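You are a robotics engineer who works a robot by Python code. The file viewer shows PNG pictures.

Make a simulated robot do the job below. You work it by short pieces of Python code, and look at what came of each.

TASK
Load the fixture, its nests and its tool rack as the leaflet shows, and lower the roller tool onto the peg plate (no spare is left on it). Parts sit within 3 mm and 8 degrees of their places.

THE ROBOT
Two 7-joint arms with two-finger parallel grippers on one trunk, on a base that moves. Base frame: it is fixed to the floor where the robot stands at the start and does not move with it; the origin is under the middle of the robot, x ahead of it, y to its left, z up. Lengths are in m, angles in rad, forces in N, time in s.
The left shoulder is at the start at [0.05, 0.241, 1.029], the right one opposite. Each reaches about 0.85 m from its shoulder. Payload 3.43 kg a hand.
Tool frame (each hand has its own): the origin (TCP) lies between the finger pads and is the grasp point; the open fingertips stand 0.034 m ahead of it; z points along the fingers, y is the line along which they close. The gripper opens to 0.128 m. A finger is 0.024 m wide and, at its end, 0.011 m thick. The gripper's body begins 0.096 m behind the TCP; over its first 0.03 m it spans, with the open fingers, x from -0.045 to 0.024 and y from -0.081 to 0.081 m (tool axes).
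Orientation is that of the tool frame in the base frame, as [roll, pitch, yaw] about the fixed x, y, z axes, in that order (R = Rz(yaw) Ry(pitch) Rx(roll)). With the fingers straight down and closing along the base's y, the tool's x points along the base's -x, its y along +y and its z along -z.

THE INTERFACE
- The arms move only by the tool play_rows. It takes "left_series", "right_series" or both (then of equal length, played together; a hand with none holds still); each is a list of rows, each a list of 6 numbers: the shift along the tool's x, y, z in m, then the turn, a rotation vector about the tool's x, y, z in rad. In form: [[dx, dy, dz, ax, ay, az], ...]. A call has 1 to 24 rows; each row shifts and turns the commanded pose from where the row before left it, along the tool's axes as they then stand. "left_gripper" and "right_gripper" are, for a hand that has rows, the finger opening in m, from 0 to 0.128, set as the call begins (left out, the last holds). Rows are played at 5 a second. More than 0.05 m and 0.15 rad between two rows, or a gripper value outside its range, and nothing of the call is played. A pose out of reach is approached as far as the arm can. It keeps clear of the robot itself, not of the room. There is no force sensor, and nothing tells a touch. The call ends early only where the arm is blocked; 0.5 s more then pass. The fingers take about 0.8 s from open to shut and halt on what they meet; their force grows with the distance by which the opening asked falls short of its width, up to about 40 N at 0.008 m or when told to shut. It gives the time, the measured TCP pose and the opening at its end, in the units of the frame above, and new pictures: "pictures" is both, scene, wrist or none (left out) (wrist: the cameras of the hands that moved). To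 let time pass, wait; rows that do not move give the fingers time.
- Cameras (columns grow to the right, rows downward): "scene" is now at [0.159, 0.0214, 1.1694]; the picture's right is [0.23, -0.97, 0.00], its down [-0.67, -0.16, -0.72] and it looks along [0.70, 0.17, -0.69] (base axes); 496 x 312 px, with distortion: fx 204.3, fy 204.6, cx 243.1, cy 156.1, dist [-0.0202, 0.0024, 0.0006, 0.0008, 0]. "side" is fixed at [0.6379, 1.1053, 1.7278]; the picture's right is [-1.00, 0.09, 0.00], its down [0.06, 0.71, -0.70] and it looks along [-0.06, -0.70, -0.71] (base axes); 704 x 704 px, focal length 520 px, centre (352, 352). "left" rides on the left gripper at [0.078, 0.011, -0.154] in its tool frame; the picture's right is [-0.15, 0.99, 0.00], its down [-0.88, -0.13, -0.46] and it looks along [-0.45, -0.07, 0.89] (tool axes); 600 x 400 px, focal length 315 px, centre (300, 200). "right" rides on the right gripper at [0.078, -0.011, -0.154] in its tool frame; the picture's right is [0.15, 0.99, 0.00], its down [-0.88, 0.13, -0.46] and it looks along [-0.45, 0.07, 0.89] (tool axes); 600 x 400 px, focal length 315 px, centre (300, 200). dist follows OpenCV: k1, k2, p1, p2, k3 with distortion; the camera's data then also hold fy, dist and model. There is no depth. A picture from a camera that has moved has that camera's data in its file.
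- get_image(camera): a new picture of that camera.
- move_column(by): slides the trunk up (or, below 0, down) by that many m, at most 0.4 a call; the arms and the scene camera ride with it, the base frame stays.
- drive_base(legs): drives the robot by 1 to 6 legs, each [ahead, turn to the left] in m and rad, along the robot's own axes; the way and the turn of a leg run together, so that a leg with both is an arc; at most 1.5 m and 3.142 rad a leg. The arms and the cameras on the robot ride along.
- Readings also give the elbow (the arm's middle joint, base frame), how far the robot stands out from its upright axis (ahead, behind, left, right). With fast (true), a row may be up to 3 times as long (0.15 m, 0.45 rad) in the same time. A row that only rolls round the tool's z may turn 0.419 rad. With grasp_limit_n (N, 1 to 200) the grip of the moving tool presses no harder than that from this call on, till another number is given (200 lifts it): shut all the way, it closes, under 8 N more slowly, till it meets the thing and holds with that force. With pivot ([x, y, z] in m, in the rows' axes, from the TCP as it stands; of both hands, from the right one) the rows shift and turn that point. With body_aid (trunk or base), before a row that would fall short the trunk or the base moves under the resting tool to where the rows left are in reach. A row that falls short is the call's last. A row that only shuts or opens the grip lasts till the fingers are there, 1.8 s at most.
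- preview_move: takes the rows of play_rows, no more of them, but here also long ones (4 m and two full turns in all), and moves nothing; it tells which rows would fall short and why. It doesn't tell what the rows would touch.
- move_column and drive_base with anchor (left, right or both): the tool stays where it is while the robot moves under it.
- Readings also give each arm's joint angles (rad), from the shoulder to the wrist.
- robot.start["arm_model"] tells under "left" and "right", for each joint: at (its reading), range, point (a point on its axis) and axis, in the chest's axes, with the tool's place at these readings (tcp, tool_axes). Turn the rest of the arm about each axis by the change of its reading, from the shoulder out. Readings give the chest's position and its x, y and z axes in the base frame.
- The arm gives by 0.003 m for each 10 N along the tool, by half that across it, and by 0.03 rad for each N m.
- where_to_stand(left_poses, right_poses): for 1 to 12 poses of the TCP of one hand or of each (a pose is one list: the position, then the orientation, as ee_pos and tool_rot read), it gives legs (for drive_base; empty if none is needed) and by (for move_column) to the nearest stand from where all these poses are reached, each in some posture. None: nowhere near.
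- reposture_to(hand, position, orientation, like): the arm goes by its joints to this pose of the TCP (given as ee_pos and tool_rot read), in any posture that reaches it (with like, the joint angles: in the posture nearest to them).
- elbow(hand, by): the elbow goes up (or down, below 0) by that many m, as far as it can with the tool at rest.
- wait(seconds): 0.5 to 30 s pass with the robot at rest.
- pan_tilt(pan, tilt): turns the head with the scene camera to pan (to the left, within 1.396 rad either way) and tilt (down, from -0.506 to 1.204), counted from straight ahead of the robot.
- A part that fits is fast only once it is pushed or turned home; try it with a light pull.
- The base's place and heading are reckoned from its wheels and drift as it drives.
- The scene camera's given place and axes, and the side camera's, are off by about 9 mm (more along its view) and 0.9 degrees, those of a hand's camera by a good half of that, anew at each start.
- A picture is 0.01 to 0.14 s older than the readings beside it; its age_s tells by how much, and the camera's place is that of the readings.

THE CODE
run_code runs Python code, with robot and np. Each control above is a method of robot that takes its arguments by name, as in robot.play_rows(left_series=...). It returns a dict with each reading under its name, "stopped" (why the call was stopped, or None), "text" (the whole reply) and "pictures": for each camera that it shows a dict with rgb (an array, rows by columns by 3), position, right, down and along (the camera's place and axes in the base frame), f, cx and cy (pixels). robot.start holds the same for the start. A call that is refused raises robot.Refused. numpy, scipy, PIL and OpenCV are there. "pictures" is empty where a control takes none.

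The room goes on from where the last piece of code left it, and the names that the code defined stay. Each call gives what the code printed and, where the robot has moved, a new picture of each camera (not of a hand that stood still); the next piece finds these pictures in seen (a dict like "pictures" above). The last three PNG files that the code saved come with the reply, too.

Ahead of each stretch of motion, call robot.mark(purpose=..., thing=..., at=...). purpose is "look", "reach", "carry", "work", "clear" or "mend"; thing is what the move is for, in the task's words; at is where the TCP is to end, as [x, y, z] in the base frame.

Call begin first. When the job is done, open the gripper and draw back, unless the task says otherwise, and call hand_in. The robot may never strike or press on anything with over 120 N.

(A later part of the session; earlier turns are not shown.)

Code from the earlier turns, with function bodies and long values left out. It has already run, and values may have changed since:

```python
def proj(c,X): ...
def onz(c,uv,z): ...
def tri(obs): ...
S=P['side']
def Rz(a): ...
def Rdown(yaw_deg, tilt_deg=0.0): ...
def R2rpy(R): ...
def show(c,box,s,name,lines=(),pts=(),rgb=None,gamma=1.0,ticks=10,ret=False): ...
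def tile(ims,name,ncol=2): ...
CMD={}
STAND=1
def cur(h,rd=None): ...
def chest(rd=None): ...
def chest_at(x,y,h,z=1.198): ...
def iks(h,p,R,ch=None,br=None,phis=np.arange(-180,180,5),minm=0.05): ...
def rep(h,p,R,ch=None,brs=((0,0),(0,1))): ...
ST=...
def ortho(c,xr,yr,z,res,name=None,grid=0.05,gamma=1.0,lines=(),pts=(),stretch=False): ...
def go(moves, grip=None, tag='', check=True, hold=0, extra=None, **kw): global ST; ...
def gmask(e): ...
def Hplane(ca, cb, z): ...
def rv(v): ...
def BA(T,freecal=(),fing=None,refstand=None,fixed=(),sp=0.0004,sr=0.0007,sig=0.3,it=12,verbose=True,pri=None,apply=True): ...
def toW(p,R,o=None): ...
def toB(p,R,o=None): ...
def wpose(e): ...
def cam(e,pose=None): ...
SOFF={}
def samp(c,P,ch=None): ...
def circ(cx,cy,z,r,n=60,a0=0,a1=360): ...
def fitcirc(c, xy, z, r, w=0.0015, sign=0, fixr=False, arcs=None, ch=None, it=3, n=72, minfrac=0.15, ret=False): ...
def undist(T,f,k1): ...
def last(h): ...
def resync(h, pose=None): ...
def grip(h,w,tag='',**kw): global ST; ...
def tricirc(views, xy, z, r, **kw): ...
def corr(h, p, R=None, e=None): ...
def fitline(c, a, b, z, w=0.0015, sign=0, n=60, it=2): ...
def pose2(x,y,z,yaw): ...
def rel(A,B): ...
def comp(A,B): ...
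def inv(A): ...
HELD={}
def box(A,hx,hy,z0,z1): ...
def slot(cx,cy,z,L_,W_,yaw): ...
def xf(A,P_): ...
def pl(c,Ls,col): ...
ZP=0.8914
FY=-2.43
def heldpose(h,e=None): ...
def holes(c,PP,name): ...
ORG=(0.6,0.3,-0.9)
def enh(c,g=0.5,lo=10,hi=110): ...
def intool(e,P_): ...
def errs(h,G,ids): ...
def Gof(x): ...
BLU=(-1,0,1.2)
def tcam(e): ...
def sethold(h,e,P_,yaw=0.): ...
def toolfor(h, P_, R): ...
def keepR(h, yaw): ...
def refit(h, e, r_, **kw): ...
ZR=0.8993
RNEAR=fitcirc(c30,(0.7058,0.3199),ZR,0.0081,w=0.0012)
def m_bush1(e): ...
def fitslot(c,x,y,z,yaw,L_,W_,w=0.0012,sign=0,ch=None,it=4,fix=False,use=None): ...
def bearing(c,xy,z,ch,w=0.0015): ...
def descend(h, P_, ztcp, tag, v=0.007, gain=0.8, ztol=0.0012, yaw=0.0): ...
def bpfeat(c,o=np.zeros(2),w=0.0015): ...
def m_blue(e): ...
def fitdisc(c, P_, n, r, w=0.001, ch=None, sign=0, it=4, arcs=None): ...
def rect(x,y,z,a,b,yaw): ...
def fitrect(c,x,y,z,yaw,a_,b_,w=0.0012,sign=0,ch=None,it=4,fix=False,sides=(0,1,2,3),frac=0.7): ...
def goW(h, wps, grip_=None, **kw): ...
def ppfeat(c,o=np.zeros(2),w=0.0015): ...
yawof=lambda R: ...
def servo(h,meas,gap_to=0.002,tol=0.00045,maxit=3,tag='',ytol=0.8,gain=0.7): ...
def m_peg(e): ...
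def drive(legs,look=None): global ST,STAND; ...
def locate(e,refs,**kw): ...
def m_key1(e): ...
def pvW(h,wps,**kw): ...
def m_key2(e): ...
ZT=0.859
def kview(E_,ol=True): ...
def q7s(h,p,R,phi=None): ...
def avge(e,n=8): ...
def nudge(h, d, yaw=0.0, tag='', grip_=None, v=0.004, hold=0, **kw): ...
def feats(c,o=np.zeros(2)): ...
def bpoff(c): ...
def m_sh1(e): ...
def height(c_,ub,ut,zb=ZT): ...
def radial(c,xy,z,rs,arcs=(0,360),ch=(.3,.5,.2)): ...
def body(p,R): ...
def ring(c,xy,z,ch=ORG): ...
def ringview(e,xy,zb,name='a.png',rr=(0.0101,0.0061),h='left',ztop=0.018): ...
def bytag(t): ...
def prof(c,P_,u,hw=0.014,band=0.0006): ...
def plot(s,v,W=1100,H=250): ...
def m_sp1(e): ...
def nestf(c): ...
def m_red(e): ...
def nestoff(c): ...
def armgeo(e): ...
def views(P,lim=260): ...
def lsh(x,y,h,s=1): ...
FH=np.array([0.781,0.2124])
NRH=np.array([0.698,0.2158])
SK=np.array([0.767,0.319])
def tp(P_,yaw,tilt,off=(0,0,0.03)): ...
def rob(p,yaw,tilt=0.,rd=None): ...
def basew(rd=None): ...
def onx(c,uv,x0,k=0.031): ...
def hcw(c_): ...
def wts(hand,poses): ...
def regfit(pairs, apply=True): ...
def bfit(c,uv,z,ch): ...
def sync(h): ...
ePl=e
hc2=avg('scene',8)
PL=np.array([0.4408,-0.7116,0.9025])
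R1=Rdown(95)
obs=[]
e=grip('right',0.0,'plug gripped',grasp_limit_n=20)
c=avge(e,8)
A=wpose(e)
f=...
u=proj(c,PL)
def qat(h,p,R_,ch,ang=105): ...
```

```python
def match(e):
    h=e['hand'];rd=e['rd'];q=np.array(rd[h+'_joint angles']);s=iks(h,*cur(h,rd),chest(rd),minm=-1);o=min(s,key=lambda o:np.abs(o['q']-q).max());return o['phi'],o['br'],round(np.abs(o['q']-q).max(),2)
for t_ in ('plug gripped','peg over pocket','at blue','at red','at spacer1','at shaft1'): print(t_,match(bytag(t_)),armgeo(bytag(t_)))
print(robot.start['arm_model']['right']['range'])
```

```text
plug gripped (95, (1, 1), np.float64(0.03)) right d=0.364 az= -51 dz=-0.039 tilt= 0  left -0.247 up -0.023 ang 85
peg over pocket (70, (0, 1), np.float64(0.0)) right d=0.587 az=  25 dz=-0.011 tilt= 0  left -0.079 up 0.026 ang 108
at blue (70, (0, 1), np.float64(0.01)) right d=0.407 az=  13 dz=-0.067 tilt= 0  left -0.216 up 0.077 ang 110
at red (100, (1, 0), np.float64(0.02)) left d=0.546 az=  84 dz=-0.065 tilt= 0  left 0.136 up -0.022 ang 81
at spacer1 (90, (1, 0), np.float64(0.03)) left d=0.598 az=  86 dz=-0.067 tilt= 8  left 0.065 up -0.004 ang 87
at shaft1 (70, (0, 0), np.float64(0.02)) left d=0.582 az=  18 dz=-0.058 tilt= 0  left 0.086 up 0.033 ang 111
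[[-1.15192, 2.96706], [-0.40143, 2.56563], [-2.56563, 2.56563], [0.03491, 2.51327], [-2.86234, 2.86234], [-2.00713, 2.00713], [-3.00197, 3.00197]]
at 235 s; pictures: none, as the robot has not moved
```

```python
def qat(h,p,R_,ch,phi=80):
    s=[o for o in iks(h,p,R_,ch,minm=-1) if o['br'][1]==(1 if h=='right' else 0)]
    if not s: return None
    o=max(s,key=lambda o:min(o['m'],0.25)-abs(o['phi']-phi)*0.01);return o['phi'],o['br'],np.round(o['q'],2).tolist(),np.round(o['el'],3).tolist(),float(round(o['m'],2))
for hd in (76,80):
    ch=chest_at(0.16,-0.189,hd,1.2);print(hd,lsh(0.16,-0.189,hd,-1))
    for nm,(p,R_) in [('rnear267',tp([*RNEAR[:2],ZR],267.6,0,(0,0,0.0634))),('rnear177',tp([*RNEAR[:2],ZR],177.6,0,(0,0,0.0634))),('bush2',tp([0.81,-0.242,0.874],90,0)),('bush2 180',tp([0.81,-0.242,0.874],180,0)),('far',tp([*FH,0.9],180,0)),('bush3',tp([1.132,-0.367,0.874],-35,-45)),('near',tp([*NRH,0.9],50,-45)),('near20',tp([*NRH,0.9],20,-45)),('sock90',tp([*SK,0.92],88,-45)),('sock0',tp([*SK,0.92],-2,-45))]:
        print('   %-9s'%nm,rep('right',p,R_,ch)[:16],qat('right',p,R_,ch))
```

```text
76 [ 0.4061 -0.1988]
   rnear267  d=0.599 az= -16  (80, (0, 1), [1.62, 0.54, -1.77, 0.53, -1.4, 1.52, 2.93], [0.611, 0.035, 1.21], 0.07)
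   rnear177  d=0.599 az= -16  (80, (0, 1), [1.62, 0.54, -1.77, 0.53, -1.4, 1.52, -1.79], [0.611, 0.035, 1.21], 0.48)
   bush2     d=0.411 az= -82  (80, (1, 1), [1.51, 2.3, -1.75, 1.8, -1.58, 1.34, -0.74], [0.597, -0.443, 1.208], 0.27)
   bush2 180 d=0.411 az= -82  (80, (1, 1), [1.51, 2.3, -1.75, 1.8, -1.58, 1.34, -2.31], [0.597, -0.443, 1.208], 0.27)
   far       d=0.557 az= -28  (80, (0, 1), [1.62, 0.97, -1.79, 0.98, -1.45, 1.43, -1.82], [0.689, -0.071, 1.204], 0.57)
   bush3     d=0.591 az= -82  (80, (0, 1), [-0.8, 1.33, 0.58, 0.64, -2.25, 0.87, 1.23], [0.692, -0.306, 1.143], 0.35)
   near      d=0.339 az= -18  (80, (0, 1), [1.44, 1.32, -1.82, 2.1, -2.63, 1.15, 1.59], [0.716, -0.178, 1.183], 0.23)
   near20    d=0.385 az=  -4  (80, (0, 1), [1.5, 0.99, -1.85, 1.91, -2.45, 1.6, 2.04], [0.692, -0.078, 1.181], 0.41)
   sock90    d=0.493 az= -33  (80, (0, 1), [1.46, 1.25, -1.71, 1.4, -1.48, 0.53, -0.11], [0.713, -0.156, 1.184], 0.85)
   sock0     d=0.560 az=  -4  (80, (0, 1), [1.49, 0.54, -1.76, 0.96, -2.26, 1.55, 1.88], [0.61, 0.034, 1.174], 0.45)
80 [ 0.4062 -0.1816]
   rnear267  d=0.584 az= -21  (80, (0, 1), [1.65, 0.72, -1.79, 0.73, -1.41, 1.51, 3.01], [0.635, 0.028, 1.215], -0.01)
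   rnear177  d=0.584 az= -21  (80, (0, 1), [1.65, 0.72, -1.79, 0.73, -1.41, 1.51, -1.7], [0.635, 0.028, 1.215], 0.5)
   bush2     d=0.413 az= -89  (80, (1, 1), [1.52, 2.4, -1.76, 1.79, -1.58, 1.34, -0.79], [0.588, -0.433, 1.208], 0.16)
   bush2 180 d=0.413 az= -89  (80, (1, 1), [1.52, 2.4, -1.76, 1.79, -1.58, 1.34, -2.36], [0.588, -0.433, 1.208], 0.16)
   far       d=0.545 az= -34  (80, (0, 1), [1.64, 1.1, -1.82, 1.07, -1.45, 1.43, -1.79], [0.697, -0.074, 1.207], 0.58)
   bush3     d=0.593 az= -88  (80, (1, 1), [2.16, 1.89, -2.37, 0.62, -2.23, 0.84, 1.18], [0.69, -0.294, 1.142], 0.19)
   near      d=0.325 az= -24  (80, (0, 1), [1.34, 1.44, -1.73, 2.15, -2.65, 1.15, 1.59], [0.716, -0.177, 1.183], 0.21)
   near20    d=0.370 az=  -9  (80, (0, 1), [1.49, 1.1, -1.85, 1.97, -2.46, 1.61, 2.05], [0.697, -0.074, 1.182], 0.4)
   sock90    d=0.481 az= -39  (80, (0, 1), [1.41, 1.37, -1.67, 1.46, -1.5, 0.53, -0.1], [0.715, -0.156, 1.185], 0.9)
   sock0     d=0.544 az=  -9  (80, (0, 1), [1.49, 0.68, -1.76, 1.08, -2.26, 1.59, 1.92], [0.626, 0.037, 1.177], 0.42)
at 235 s; pictures: none, as the robot has not moved
```

```python
robot.mark(purpose='carry',thing='plug gauge',at=[0.708,0.319,0.95])
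pp,Rp=rob([0.40,-0.25,1.06],35)
pc,Rc=CMD['right']
e=go({'right':[(pc+[0,0.005,0.125],Rc,0.05),(pp,Rp)]},tag='plug travel',v=0.04)
print(ST['right_opening'])
B=basew();es=drive([[0,np.radians(78)-B[2]]])
print(basew());sync('right');sync('left')
eR=es['right'];cR=avge(eR,6);show(cR,(0,0,600,400),2,'a.png',ticks=50)
```

```text
right t=238.0 pos [ 0.5602 -0.44    1.0604] err mm [-2.2 -0.5 -0.1] mrad [ 3.6  1.7 -4.8] open 0.019 q [ 2.05  0.99 -1.82  2.   -1.27  1.61  0.38] el [ 0.38 -0.68  1.28] stop None
0.019
None [0.1591, -0.1902, 1.39] [0.1604, -0.188, 1.1958] [0.479, 0.28, 0.561, 0.556] 241.9
left t=241.9 pos [-0.0086  0.202   1.061 ] err mm [-0.7  0.  -0.2] mrad [ 2.3 -4.   1. ] open 0.0351 q [ 1.94  1.06 -1.63  2.18  1.87 -1.68  2.69] el [-0.29  0.11  1.26] stop None
right t=241.9 pos [0.4824 0.1577 1.0617] err mm [ 0.8 -2.5  1.1] mrad [3.3 3.  1.4] open 0.019 q [ 2.05  0.99 -1.81  2.   -1.27  1.61  0.37] el [ 0.68 -0.06  1.28] stop None
[ 0.1564 -0.1905  1.3922]
bias [ 1.3 -3.   1.7]
bias [-0.4  0.5  0.4]
at 242 s; pictures: scene, right, left, side, a.png
```

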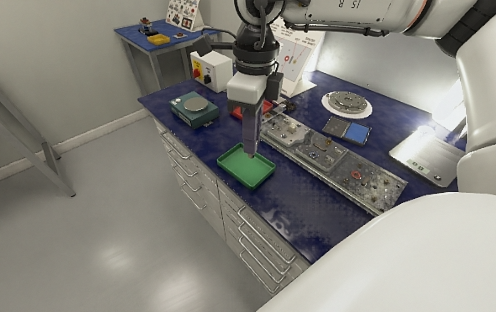

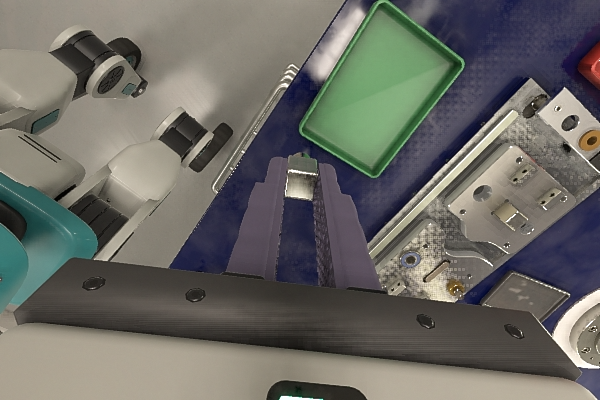

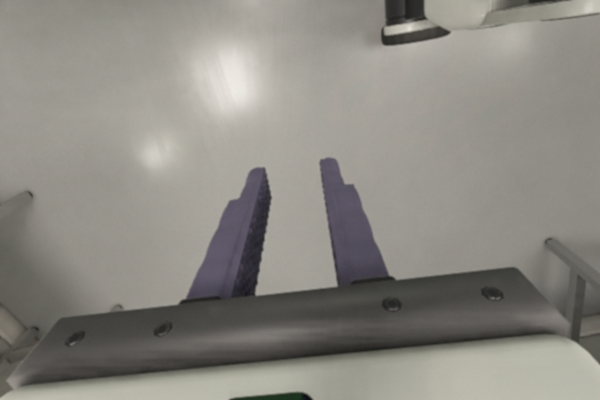

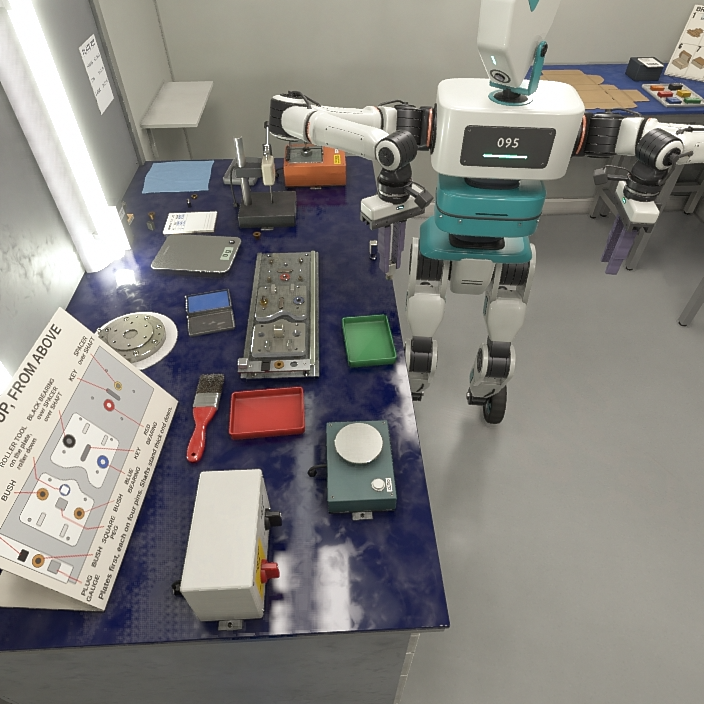

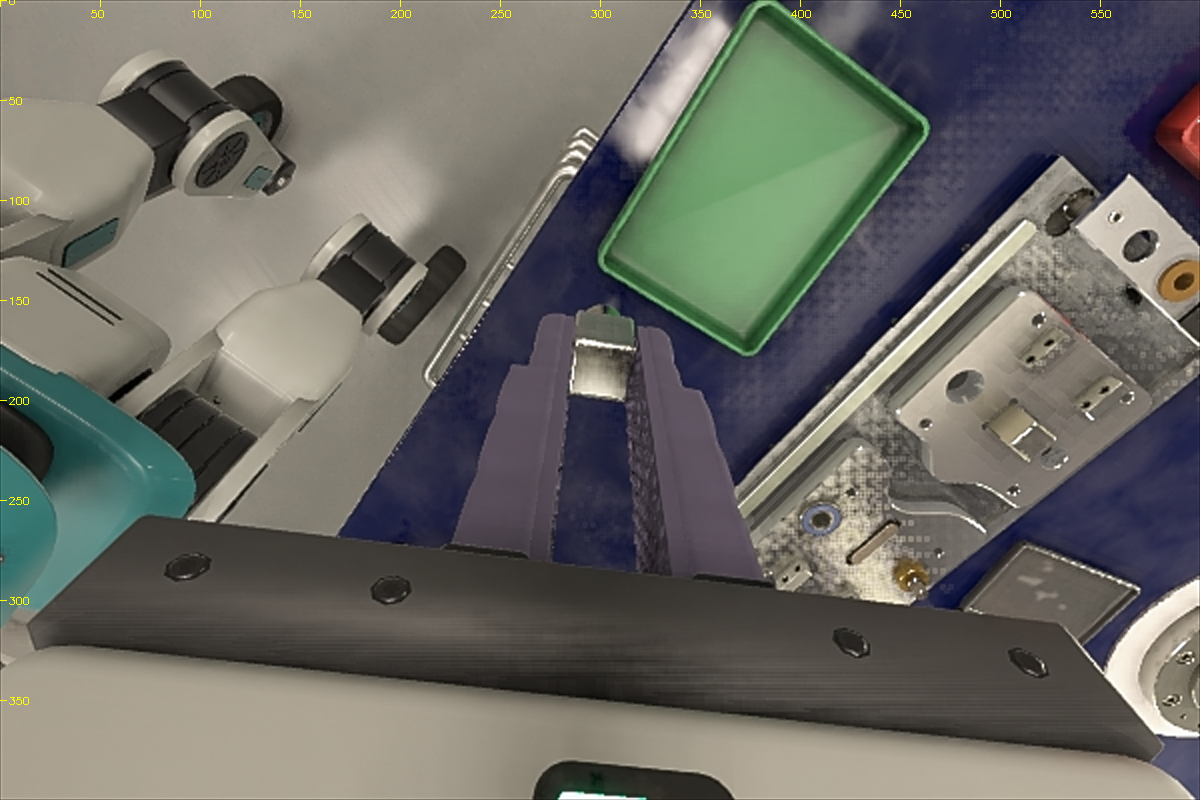

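```python
b_=bfit(cR,(410.5,259.5),0.8945,BLU)
n_=fitcirc(cR,onz(cR,(482.5,193),ZP)[:2],ZP,0.0108,w=0.002,sign=1)
r_=fitcirc(cR,onz(cR,(570,122.5),ZR)[:2],ZR,0.0081,w=0.002,sign=1);print(b_,n_,r_,RNEAR)
regfit([(b_,(0.6915,0.0979)),(n_,NRH),(r_,RNEAR[:2])])
CMD['right']=(CMD['right'][0]+[0.0005,-0.0015,0.0005],CMD['right'][1])
Rk=Rz(np.radians(90+FY))@HELD['right'][1].T
print(yawof(Rk),np.degrees(R2rpy(Rk)))
wps=[(toolfor('right',np.r_[RNEAR[:2]-[0.01,0.01],ZR+0.06],Rk)[0],Rk,0.03),(toolfor('right',np.r_[RNEAR[:2],ZR+0.028],Rk)[0],Rk)]
print(pvW('right',wps+[(toolfor('right',np.r_[RNEAR[:2],ZR-0.015],Rk)[0],Rk)]))
e=goW('right',wps,tag='plug over rack',v=0.035,hold=1)
c=avge(e,6);PP=heldpose('right',e)
show(c,(200,80,440,240),5,'a.png',ticks=10)
ortho(enh(c,0.9,20,230),(0.68,0.80),(0.27,0.36),ZR,0.00012,'b.png',grid=0.01,lines=[(circ(*RNEAR[:2],ZR,0.0081),(0,255,0))])
```

```text
[0.6914 0.0921 0.0116 0.0001] [0.6983 0.2092 0.0108 0.0001] [0.7055 0.3143 0.0083 0.0001] [0.7057 0.3198 0.0081 0.0001]
before mm [[0.1, 5.8], [-0.3, 6.6], [0.2, 5.5]] turn mrad -0.3 resid [[0.1, -0.2], [-0.3, 0.6], [0.1, -0.4]]
SOFF [-0.0032  0.0056  0.0018] base [ 0.1563 -0.1844  1.3918]
87.57 [179.8561   0.0456  87.57  ]
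every row is in reach
right t=244.5 pos [0.7098 0.3147 0.9934] err mm [0.4 0.6 2.8] mrad [-0.9 -2.1  8.5] open 0.019 q [ 1.74  0.71 -1.87  0.75 -1.35  1.54 -0.14] el [0.64 0.02 1.23] stop None
held at [0.7059 0.3197 0.9302] [-0.1   0.03 88.08]
at 245 s; pictures: scene, right, side, a.png, b.png
```

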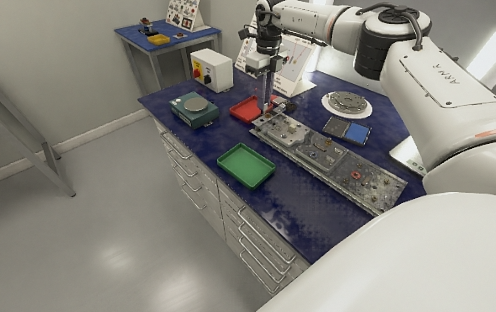

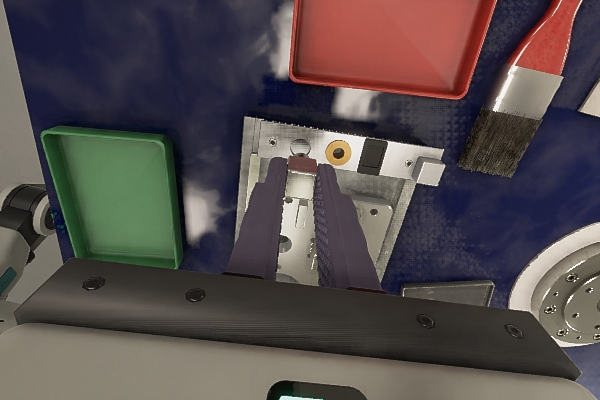

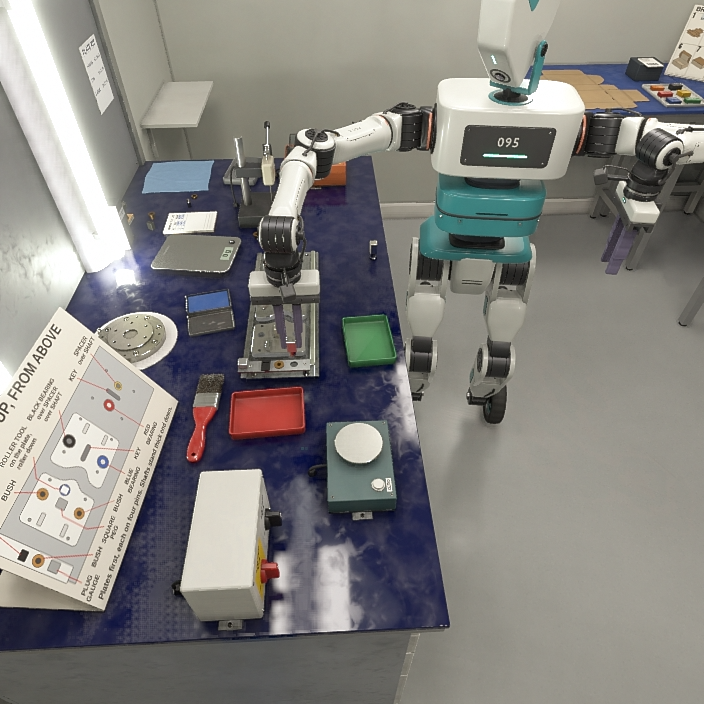

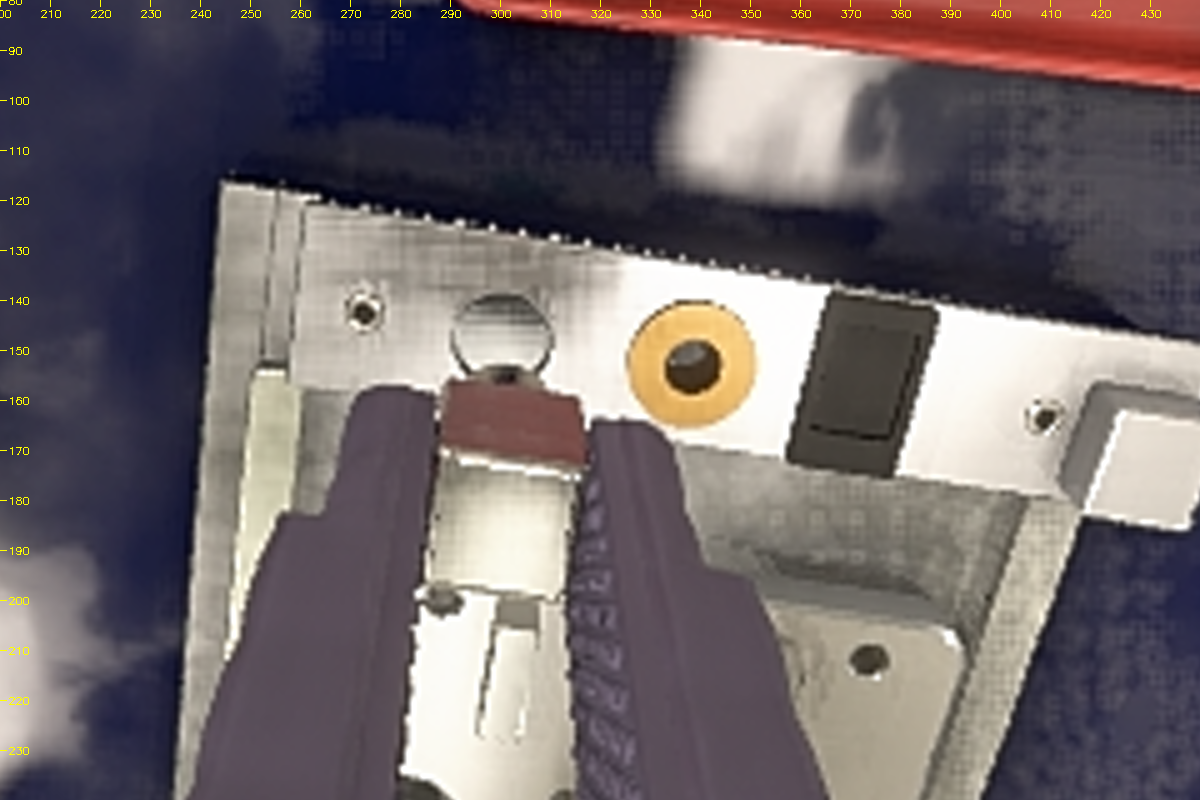

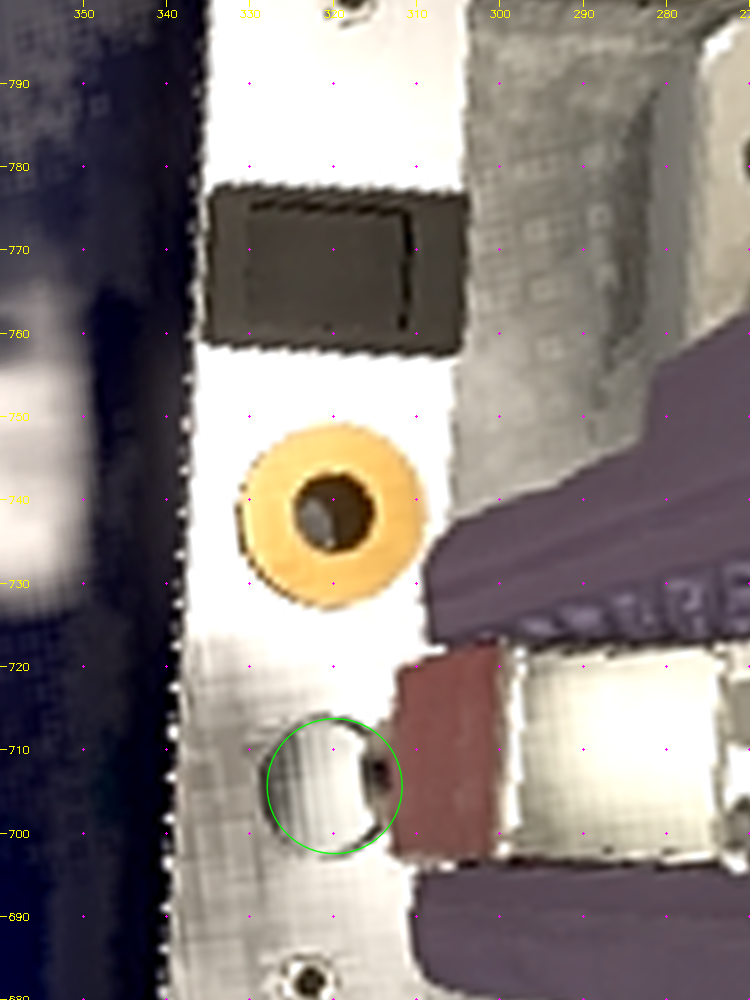

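```python
eRack=e
hole=fitcirc(c,(0.7058,0.3205),ZR,0.0084,w=0.0008,sign=1,arcs=[(-30,210)]);print('hole',hole)
def rackf(c,o=np.zeros(2)):
    b=fitcirc(c,np.array([0.7379,0.3207])+o,ZR+0.0023,0.0112,w=0.0015,ch=ORG,sign=-1,arcs=[(-40,200)]);b2=fitcirc(c,b[:2],ZR+0.0023,0.0048,w=0.001,sign=1);s=fitcirc(c,np.array([0.6823,0.3228])+o,ZR,0.0016,w=0.001,sign=1)
    return np.array([b[:3],b2[:3],s[:3]])
RREF=rackf(c);print(RREF)
so=fitrect(c,0.7678,0.3198,ZR,FY,0.0198,0.031,w=0.001,sign=1);print('socket outer',so)
RN2=hole[:2].copy()
def rackoff(c):
    D=(rackf(c)-RREF)[:,:2];print('    ',np.round(D*1000,2).tolist());return (D[0]+D[1])/2
def m_plug(e):
    PP=comp(wpose(e),HELD['right']);return RN2+rackoff(cam(e))-PP[0][:2],PP[0][2]-ZR,90+FY-yawof(PP[1])
PP=heldpose('right',e);print(refit('right',e,0.0075,w=0.001,sign=1,arcs=[(55,125)],fixr=True))
d,gap,dy=m_plug(e)
e=nudge('right',[d[0]*0.8,d[1]*0.8,-(gap-0.004)],yaw=dy,tag='plug low',v=0.008,hold=1)
print(servo('right',m_plug,gap_to=0.0015,tol=0.00035,maxit=2,tag='plug',gain=0.6))
def plugview(e):
    c=cam(e);PP=heldpose('right',e);o=rackoff(c);u=proj(c,PP[0]);L=[(proj(c,circ(*PP[0],0.0076)),(255,255,0)),(proj(c,circ(*(RN2+o),ZR,0.0083)),(0,255,255))]
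    tile([show(enh(c,0.8,10,220),(u[0]-22,u[1]-22,u[0]+22,u[1]+12),12,None,ticks=5,lines=L_) for L_ in (L,[])],'a.png')
e=last('right');avge(e,4);plugview(e)
```

```text
hole [0.7054 0.3203 0.0087 0.0001]
[[0.7377 0.3211 0.0111]
 [0.738  0.3207 0.0048]
 [0.6821 0.3228 0.0018]]
socket outer [ 0.7676  0.3196 -2.3041  0.02    0.0315  0.0001]
held at [0.7059 0.3197 0.9302] [-0.1   0.03 88.08]
held refit r=7.50 shift in tool mm [-0.   -0.16 -0.  ]
[0.7058 0.3197 0.9302]
     [[0.0, 0.0], [0.0, 0.0], [0.0, 0.0]]
right t=246.0 pos [0.7073 0.3154 0.9643] err mm [-0.   0.6  0.7] mrad [-1.5 -1.6  7.6] open 0.019 q [ 1.69  0.71 -1.87  0.75 -1.35  1.49 -0.12] el [0.64 0.02 1.22] stop None
     [[0.11, -0.2], [-0.18, -0.06], [-0.16, -0.08]]
  off mm [0.02 0.  ] gap 1.5 yaw 0.04
(True, array([0., 0.]), np.float64(0.0014652912701534904))
held at [0.7053 0.3202 0.9008] [-0.08  0.03 87.53]
     [[0.11, -0.18], [-0.18, -0.06], [-0.16, -0.08]]
at 246 s; pictures: scene, right, side, a.png
```

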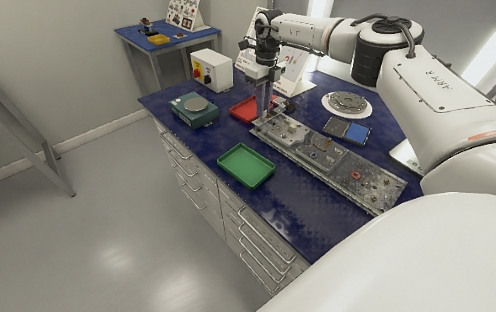

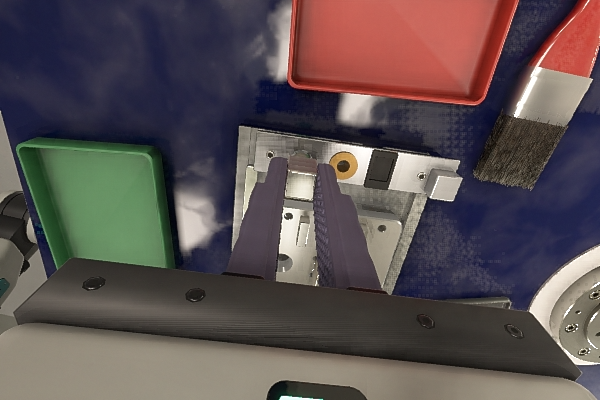

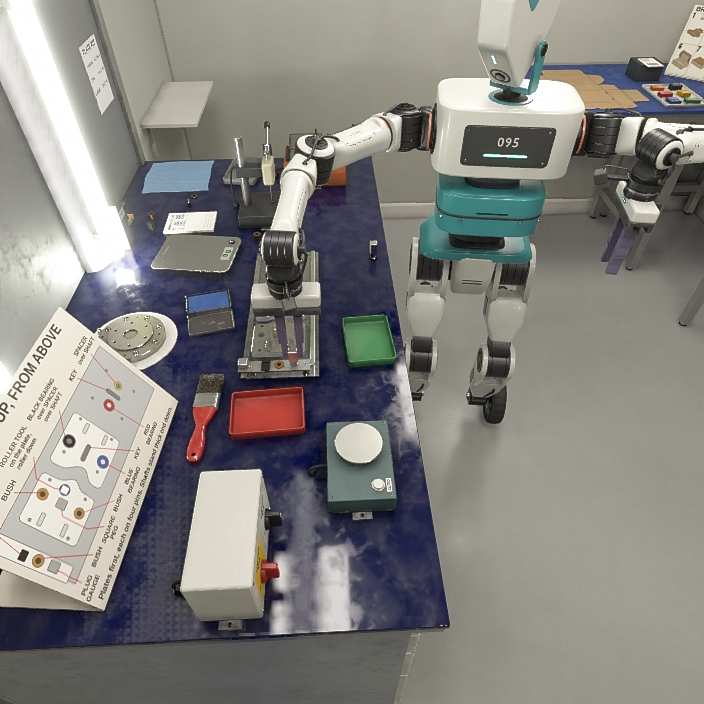

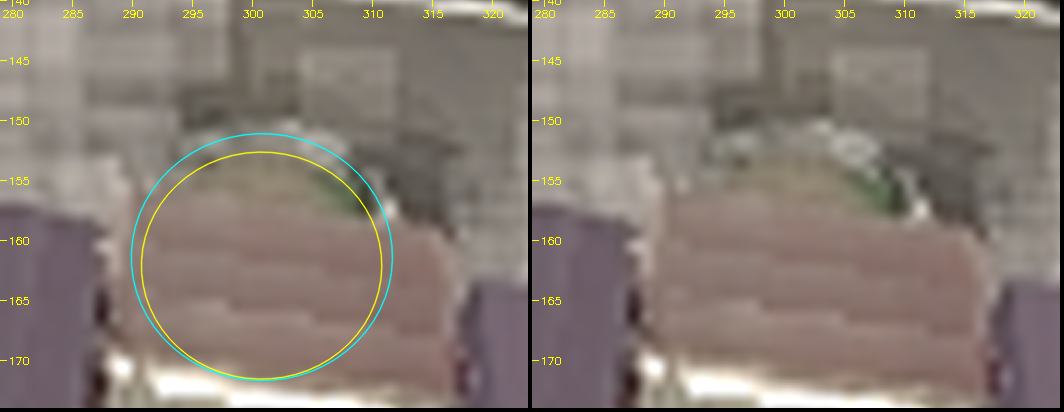

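```python
e=nudge('right',[0,0,-0.0075],tag='plug in',v=0.0025,hold=1)
d,gap,dy=m_plug(e);print(d,gap,dy)
def zerr(h): return (cur(h)[0]-CMD[h][0])[2]
print('zerr',zerr('right'))
if gap<-0.0045 and zerr('right')<0.002:
    e=nudge('right',[0,0,-0.005],tag='plug in 2',v=0.0025,hold=1);print(m_plug(e),zerr('right'))
plugview(e)
```

```text
right t=247.5 pos [0.7087 0.3156 0.9571] err mm [-0.   0.6  0.8] mrad [ 2.3 -3.3  8.6] open 0.019 q [ 1.68  0.72 -1.87  0.77 -1.35  1.47 -0.12] el [0.64 0.02 1.22] stop None
     [[0.26, 0.14], [0.06, 0.27], [-0.01, 0.34]]
[ 0.0001 -0.    ] -0.005876975603363976 0.00876933237836397
zerr 0.0008177800722174444
right t=248.6 pos [0.709  0.3158 0.9511] err mm [ 1.   1.  -0.4] mrad [-0.9 -1.   7.8] open 0.019 q [ 1.66  0.71 -1.87  0.74 -1.35  1.46 -0.13] el [0.64 0.02 1.22] stop None
     [[0.21, -0.1], [0.08, 0.12], [0.12, 0.13]]
(array([-0.0004, -0.0008]), np.float64(-0.011969856547506819), np.float64(0.03063077383727375)) -0.00018221992778255647
held at [0.7059 0.3211 0.8873] [-0.07  0.04 87.54]
     [[0.21, -0.1], [0.08, 0.12], [0.12, 0.13]]
at 249 s; pictures: scene, right, side, a.png
```

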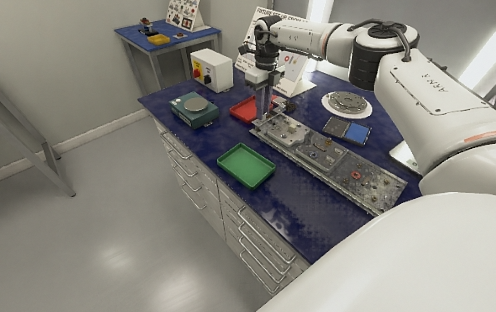

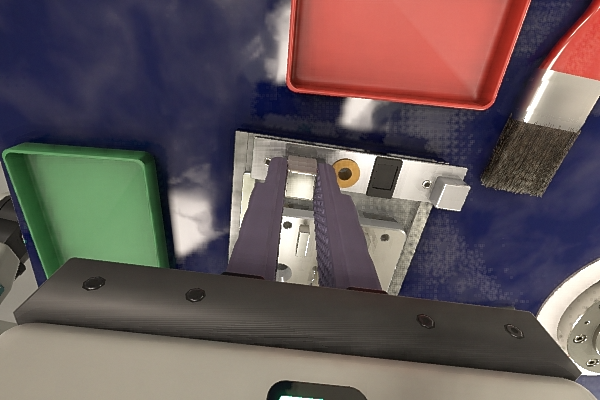

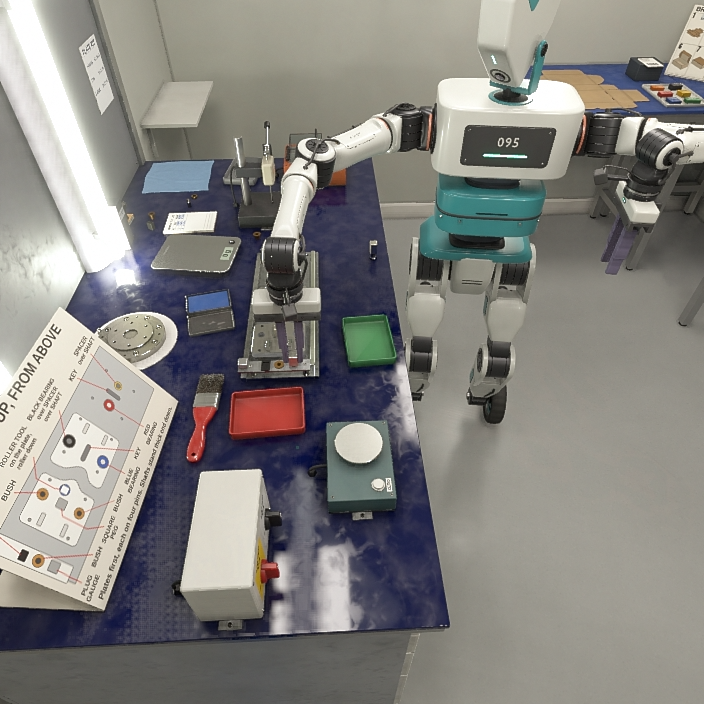

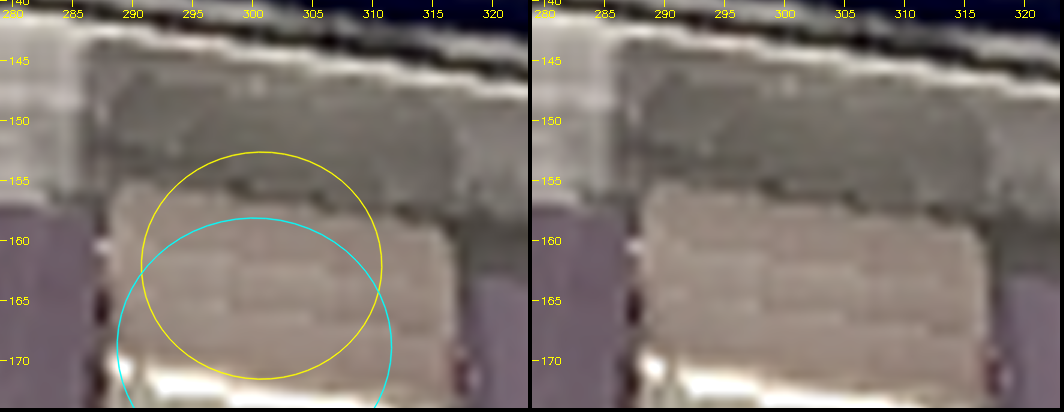

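```python
e=nudge('right',[-0.0002,-0.0004,-0.0055],tag='plug home',v=0.0025,hold=1);print(m_plug(e),zerr('right'));plugview(e)
```

```text
right t=250.0 pos [0.7093 0.3152 0.9482] err mm [1.  0.9 2.2] mrad [ 5.9 -1.2 -0.7] open 0.019 q [ 1.66  0.72 -1.87  0.76 -1.35  1.45 -0.11] el [0.64 0.02 1.22] stop None
     [[-0.04, 0.04], [-0.09, 0.31], [-0.12, 0.25]]
(array([-0.0006, -0.0002]), np.float64(-0.015132972180998183), np.float64(0.538396386725907)) 0.0024177800722174903
held at [0.706  0.3207 0.8842] [-0.02 -0.36 87.03]
     [[-0.04, 0.04], [-0.09, 0.31], [-0.12, 0.25]]
at 250 s; pictures: scene, right, side, a.png
```

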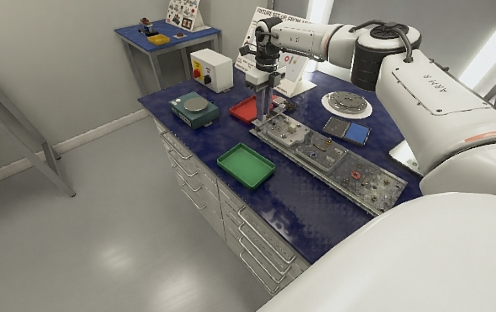

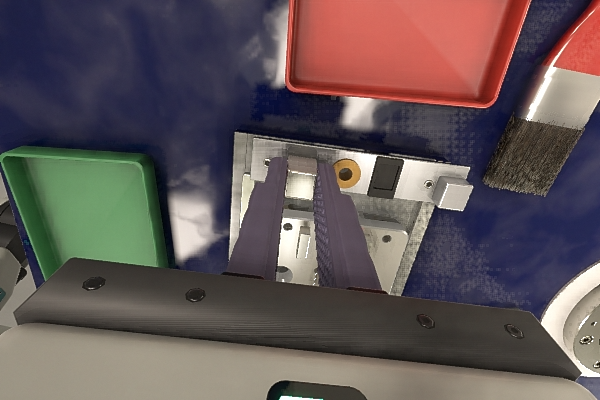

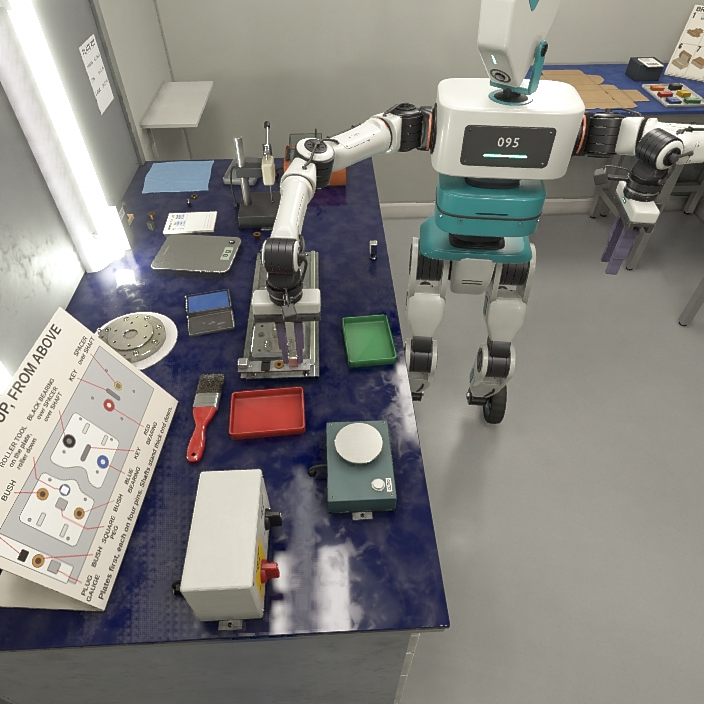

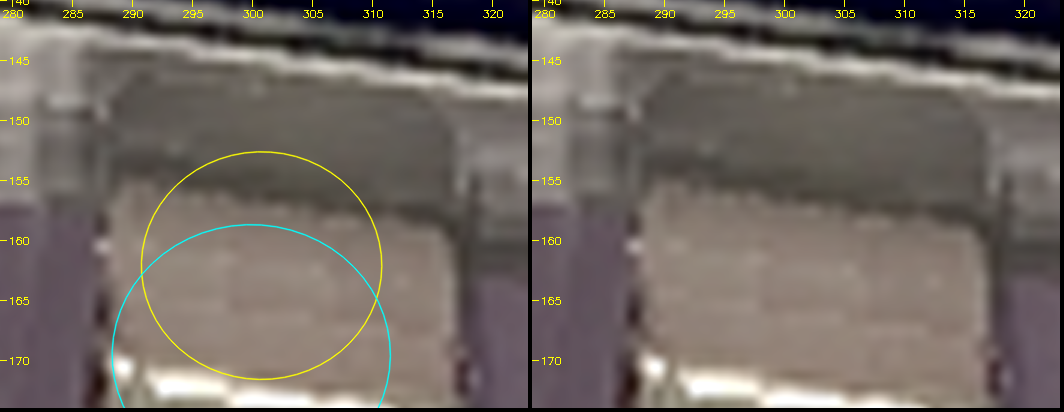

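```python
robot.mark(purpose='clear',thing='plug gauge',at=list(CMD['right'][0]+[0,0,0.06]))
epr=grip('right',0.034,'plug released')
B2=np.array([0.810,-0.242,0.8742]);R1=Rdown(108)
robot.mark(purpose='reach',thing='second bush',at=list(toB(np.r_[B2[:2],0.904],R1)[0]))
pw,Rw=toW(*CMD['right'],SOFF[STAND])
wps=[(pw+[0,0,0.065],Rw,0.035),(np.array([0.81,-0.20,1.015]),R1,0.03),(np.array([0.812,-0.235,0.995]),R1)]
print(pvW('right',wps+[(np.r_[B2[:2],0.904],R1)]))
e=goW('right',wps,0.038,tag='over bush2',v=0.04,hold=1)
c=avge(e,8);show(c,(0,0,600,400),2,'a.png',ticks=50)
u=proj(c,[1.127,-0.335,0.872]);print(u);show(enh(c,0.7,5,200),(u[0]-50,u[1]-40,u[0]+50,u[1]+40),11,'b.png',ticks=10)
```

```text
right t=250.5 pos [0.7098 0.3145 0.9465] err mm [1.7 0.5 0.9] mrad [-0.2  4.9  0.2] open 0.0337 q [ 1.66  0.71 -1.87  0.74 -1.35  1.46 -0.13] el [0.64 0.03 1.21] stop None
every row is in reach
right t=254.6 pos [ 0.8167 -0.2405  0.9924] err mm [ 1.6  0.4 -2.4] mrad [5.7 0.8 3.9] open 0.0379 q [ 1.59  2.4  -1.47  1.78 -1.56  1.68 -1.12] el [ 0.59 -0.44  1.19] stop None
[488.3304 322.0891]
at 255 s; pictures: scene, right, side, a.png, b.png
```

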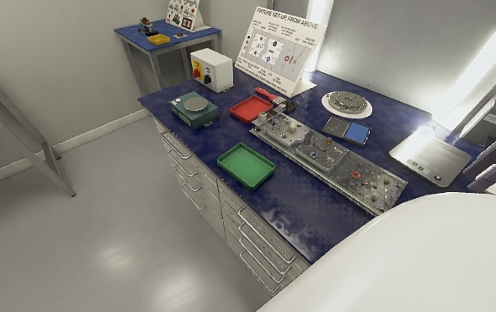

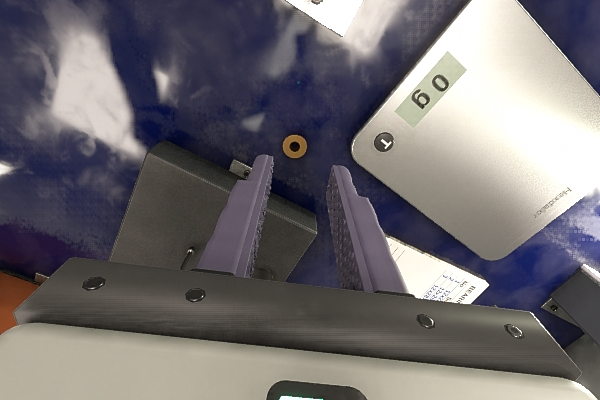

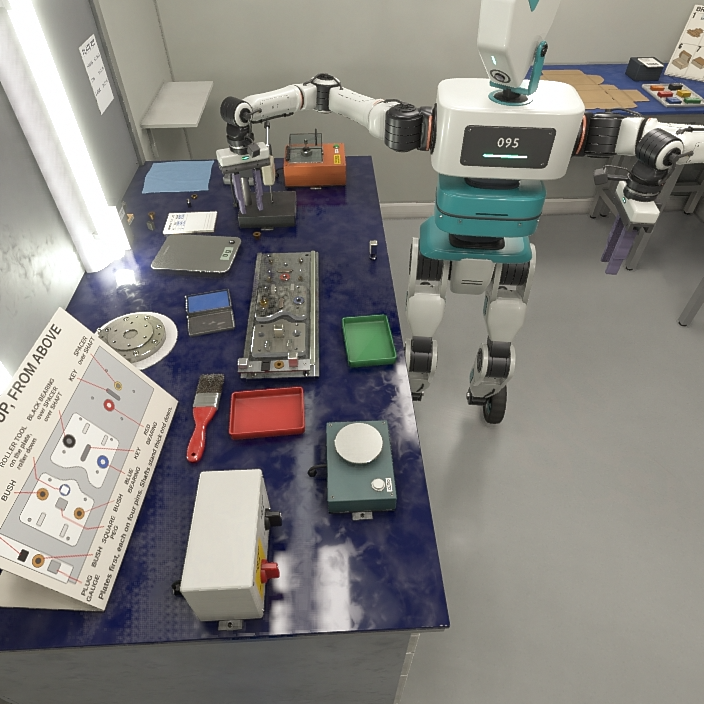

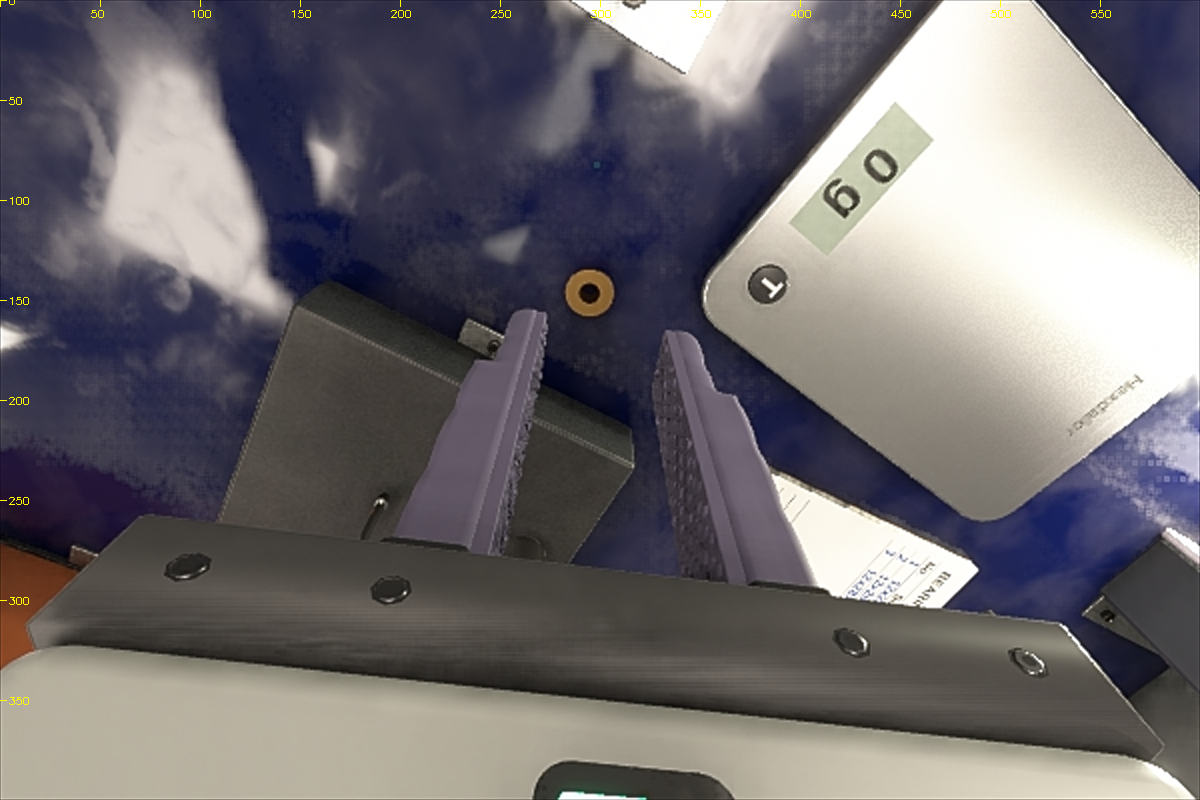

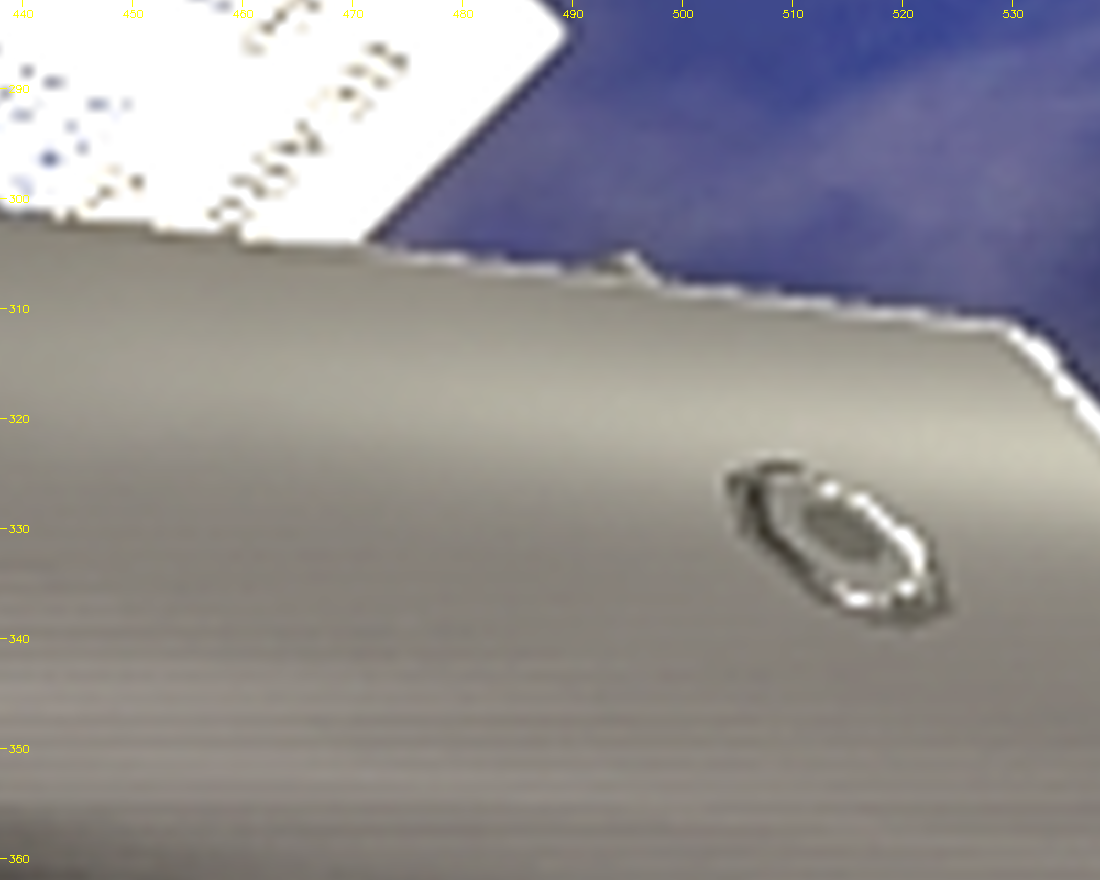

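```python
eB2=e
def bush(c,xy,z=0.8742,w=0.002):
    o=fitcirc(c,xy,z,0.0112,w=w,ch=ORG,sign=-1,fixr=True);o=fitcirc(c,o[:2],z,0.0112,w=0.0008,ch=ORG,sign=-1);i_=fitcirc(c,o[:2],z,0.0047,w=0.001,ch=ORG,sign=1);return o,i_
o,i_=bush(c,onz(c,(294.7,146.3),0.8742)[:2]);print(o,i_)
print('gauge base corners',[onz(c,uv,z).round(3) for uv,z in [((166,141),ZT),((316,214),ZT),((148,153),0.895),((317,232),0.895)]])
print('bracket',[onz(c,uv,z).round(3) for uv,z in [((582,266),ZT),((549,296),ZT),((542,308),ZT),((564,348),ZT)]])
# head picture taken at heading 0 (stand 4)
o4=SOFF[4];M=Rz(o4[2]);h4=dict(hc2,position=M@np.array(hc2['position'])+[o4[0],o4[1],0],right=M@np.array(hc2['right']),down=M@np.array(hc2['down']),along=M@np.array(hc2['along']))
tile([show(h4,(90,55,240,180),5,None,ticks=10),show(S,(90,110,300,260),4,None,ticks=10)],'a.png')
```

```text
[ 0.8108 -0.2412  0.0112  0.0001] [ 0.8108 -0.2414  0.0045  0.0001]
gauge base corners [array([ 0.699, -0.297,  0.859]), array([ 0.866, -0.302,  0.859]), array([ 0.698, -0.298,  0.895]), array([ 0.866, -0.302,  0.895])]
bracket [array([ 1.178, -0.223,  0.859]), array([ 1.179, -0.274,  0.859]), array([ 1.186, -0.293,  0.859]), array([ 1.27 , -0.334,  0.859])]
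at 255 s; pictures: a.png
```

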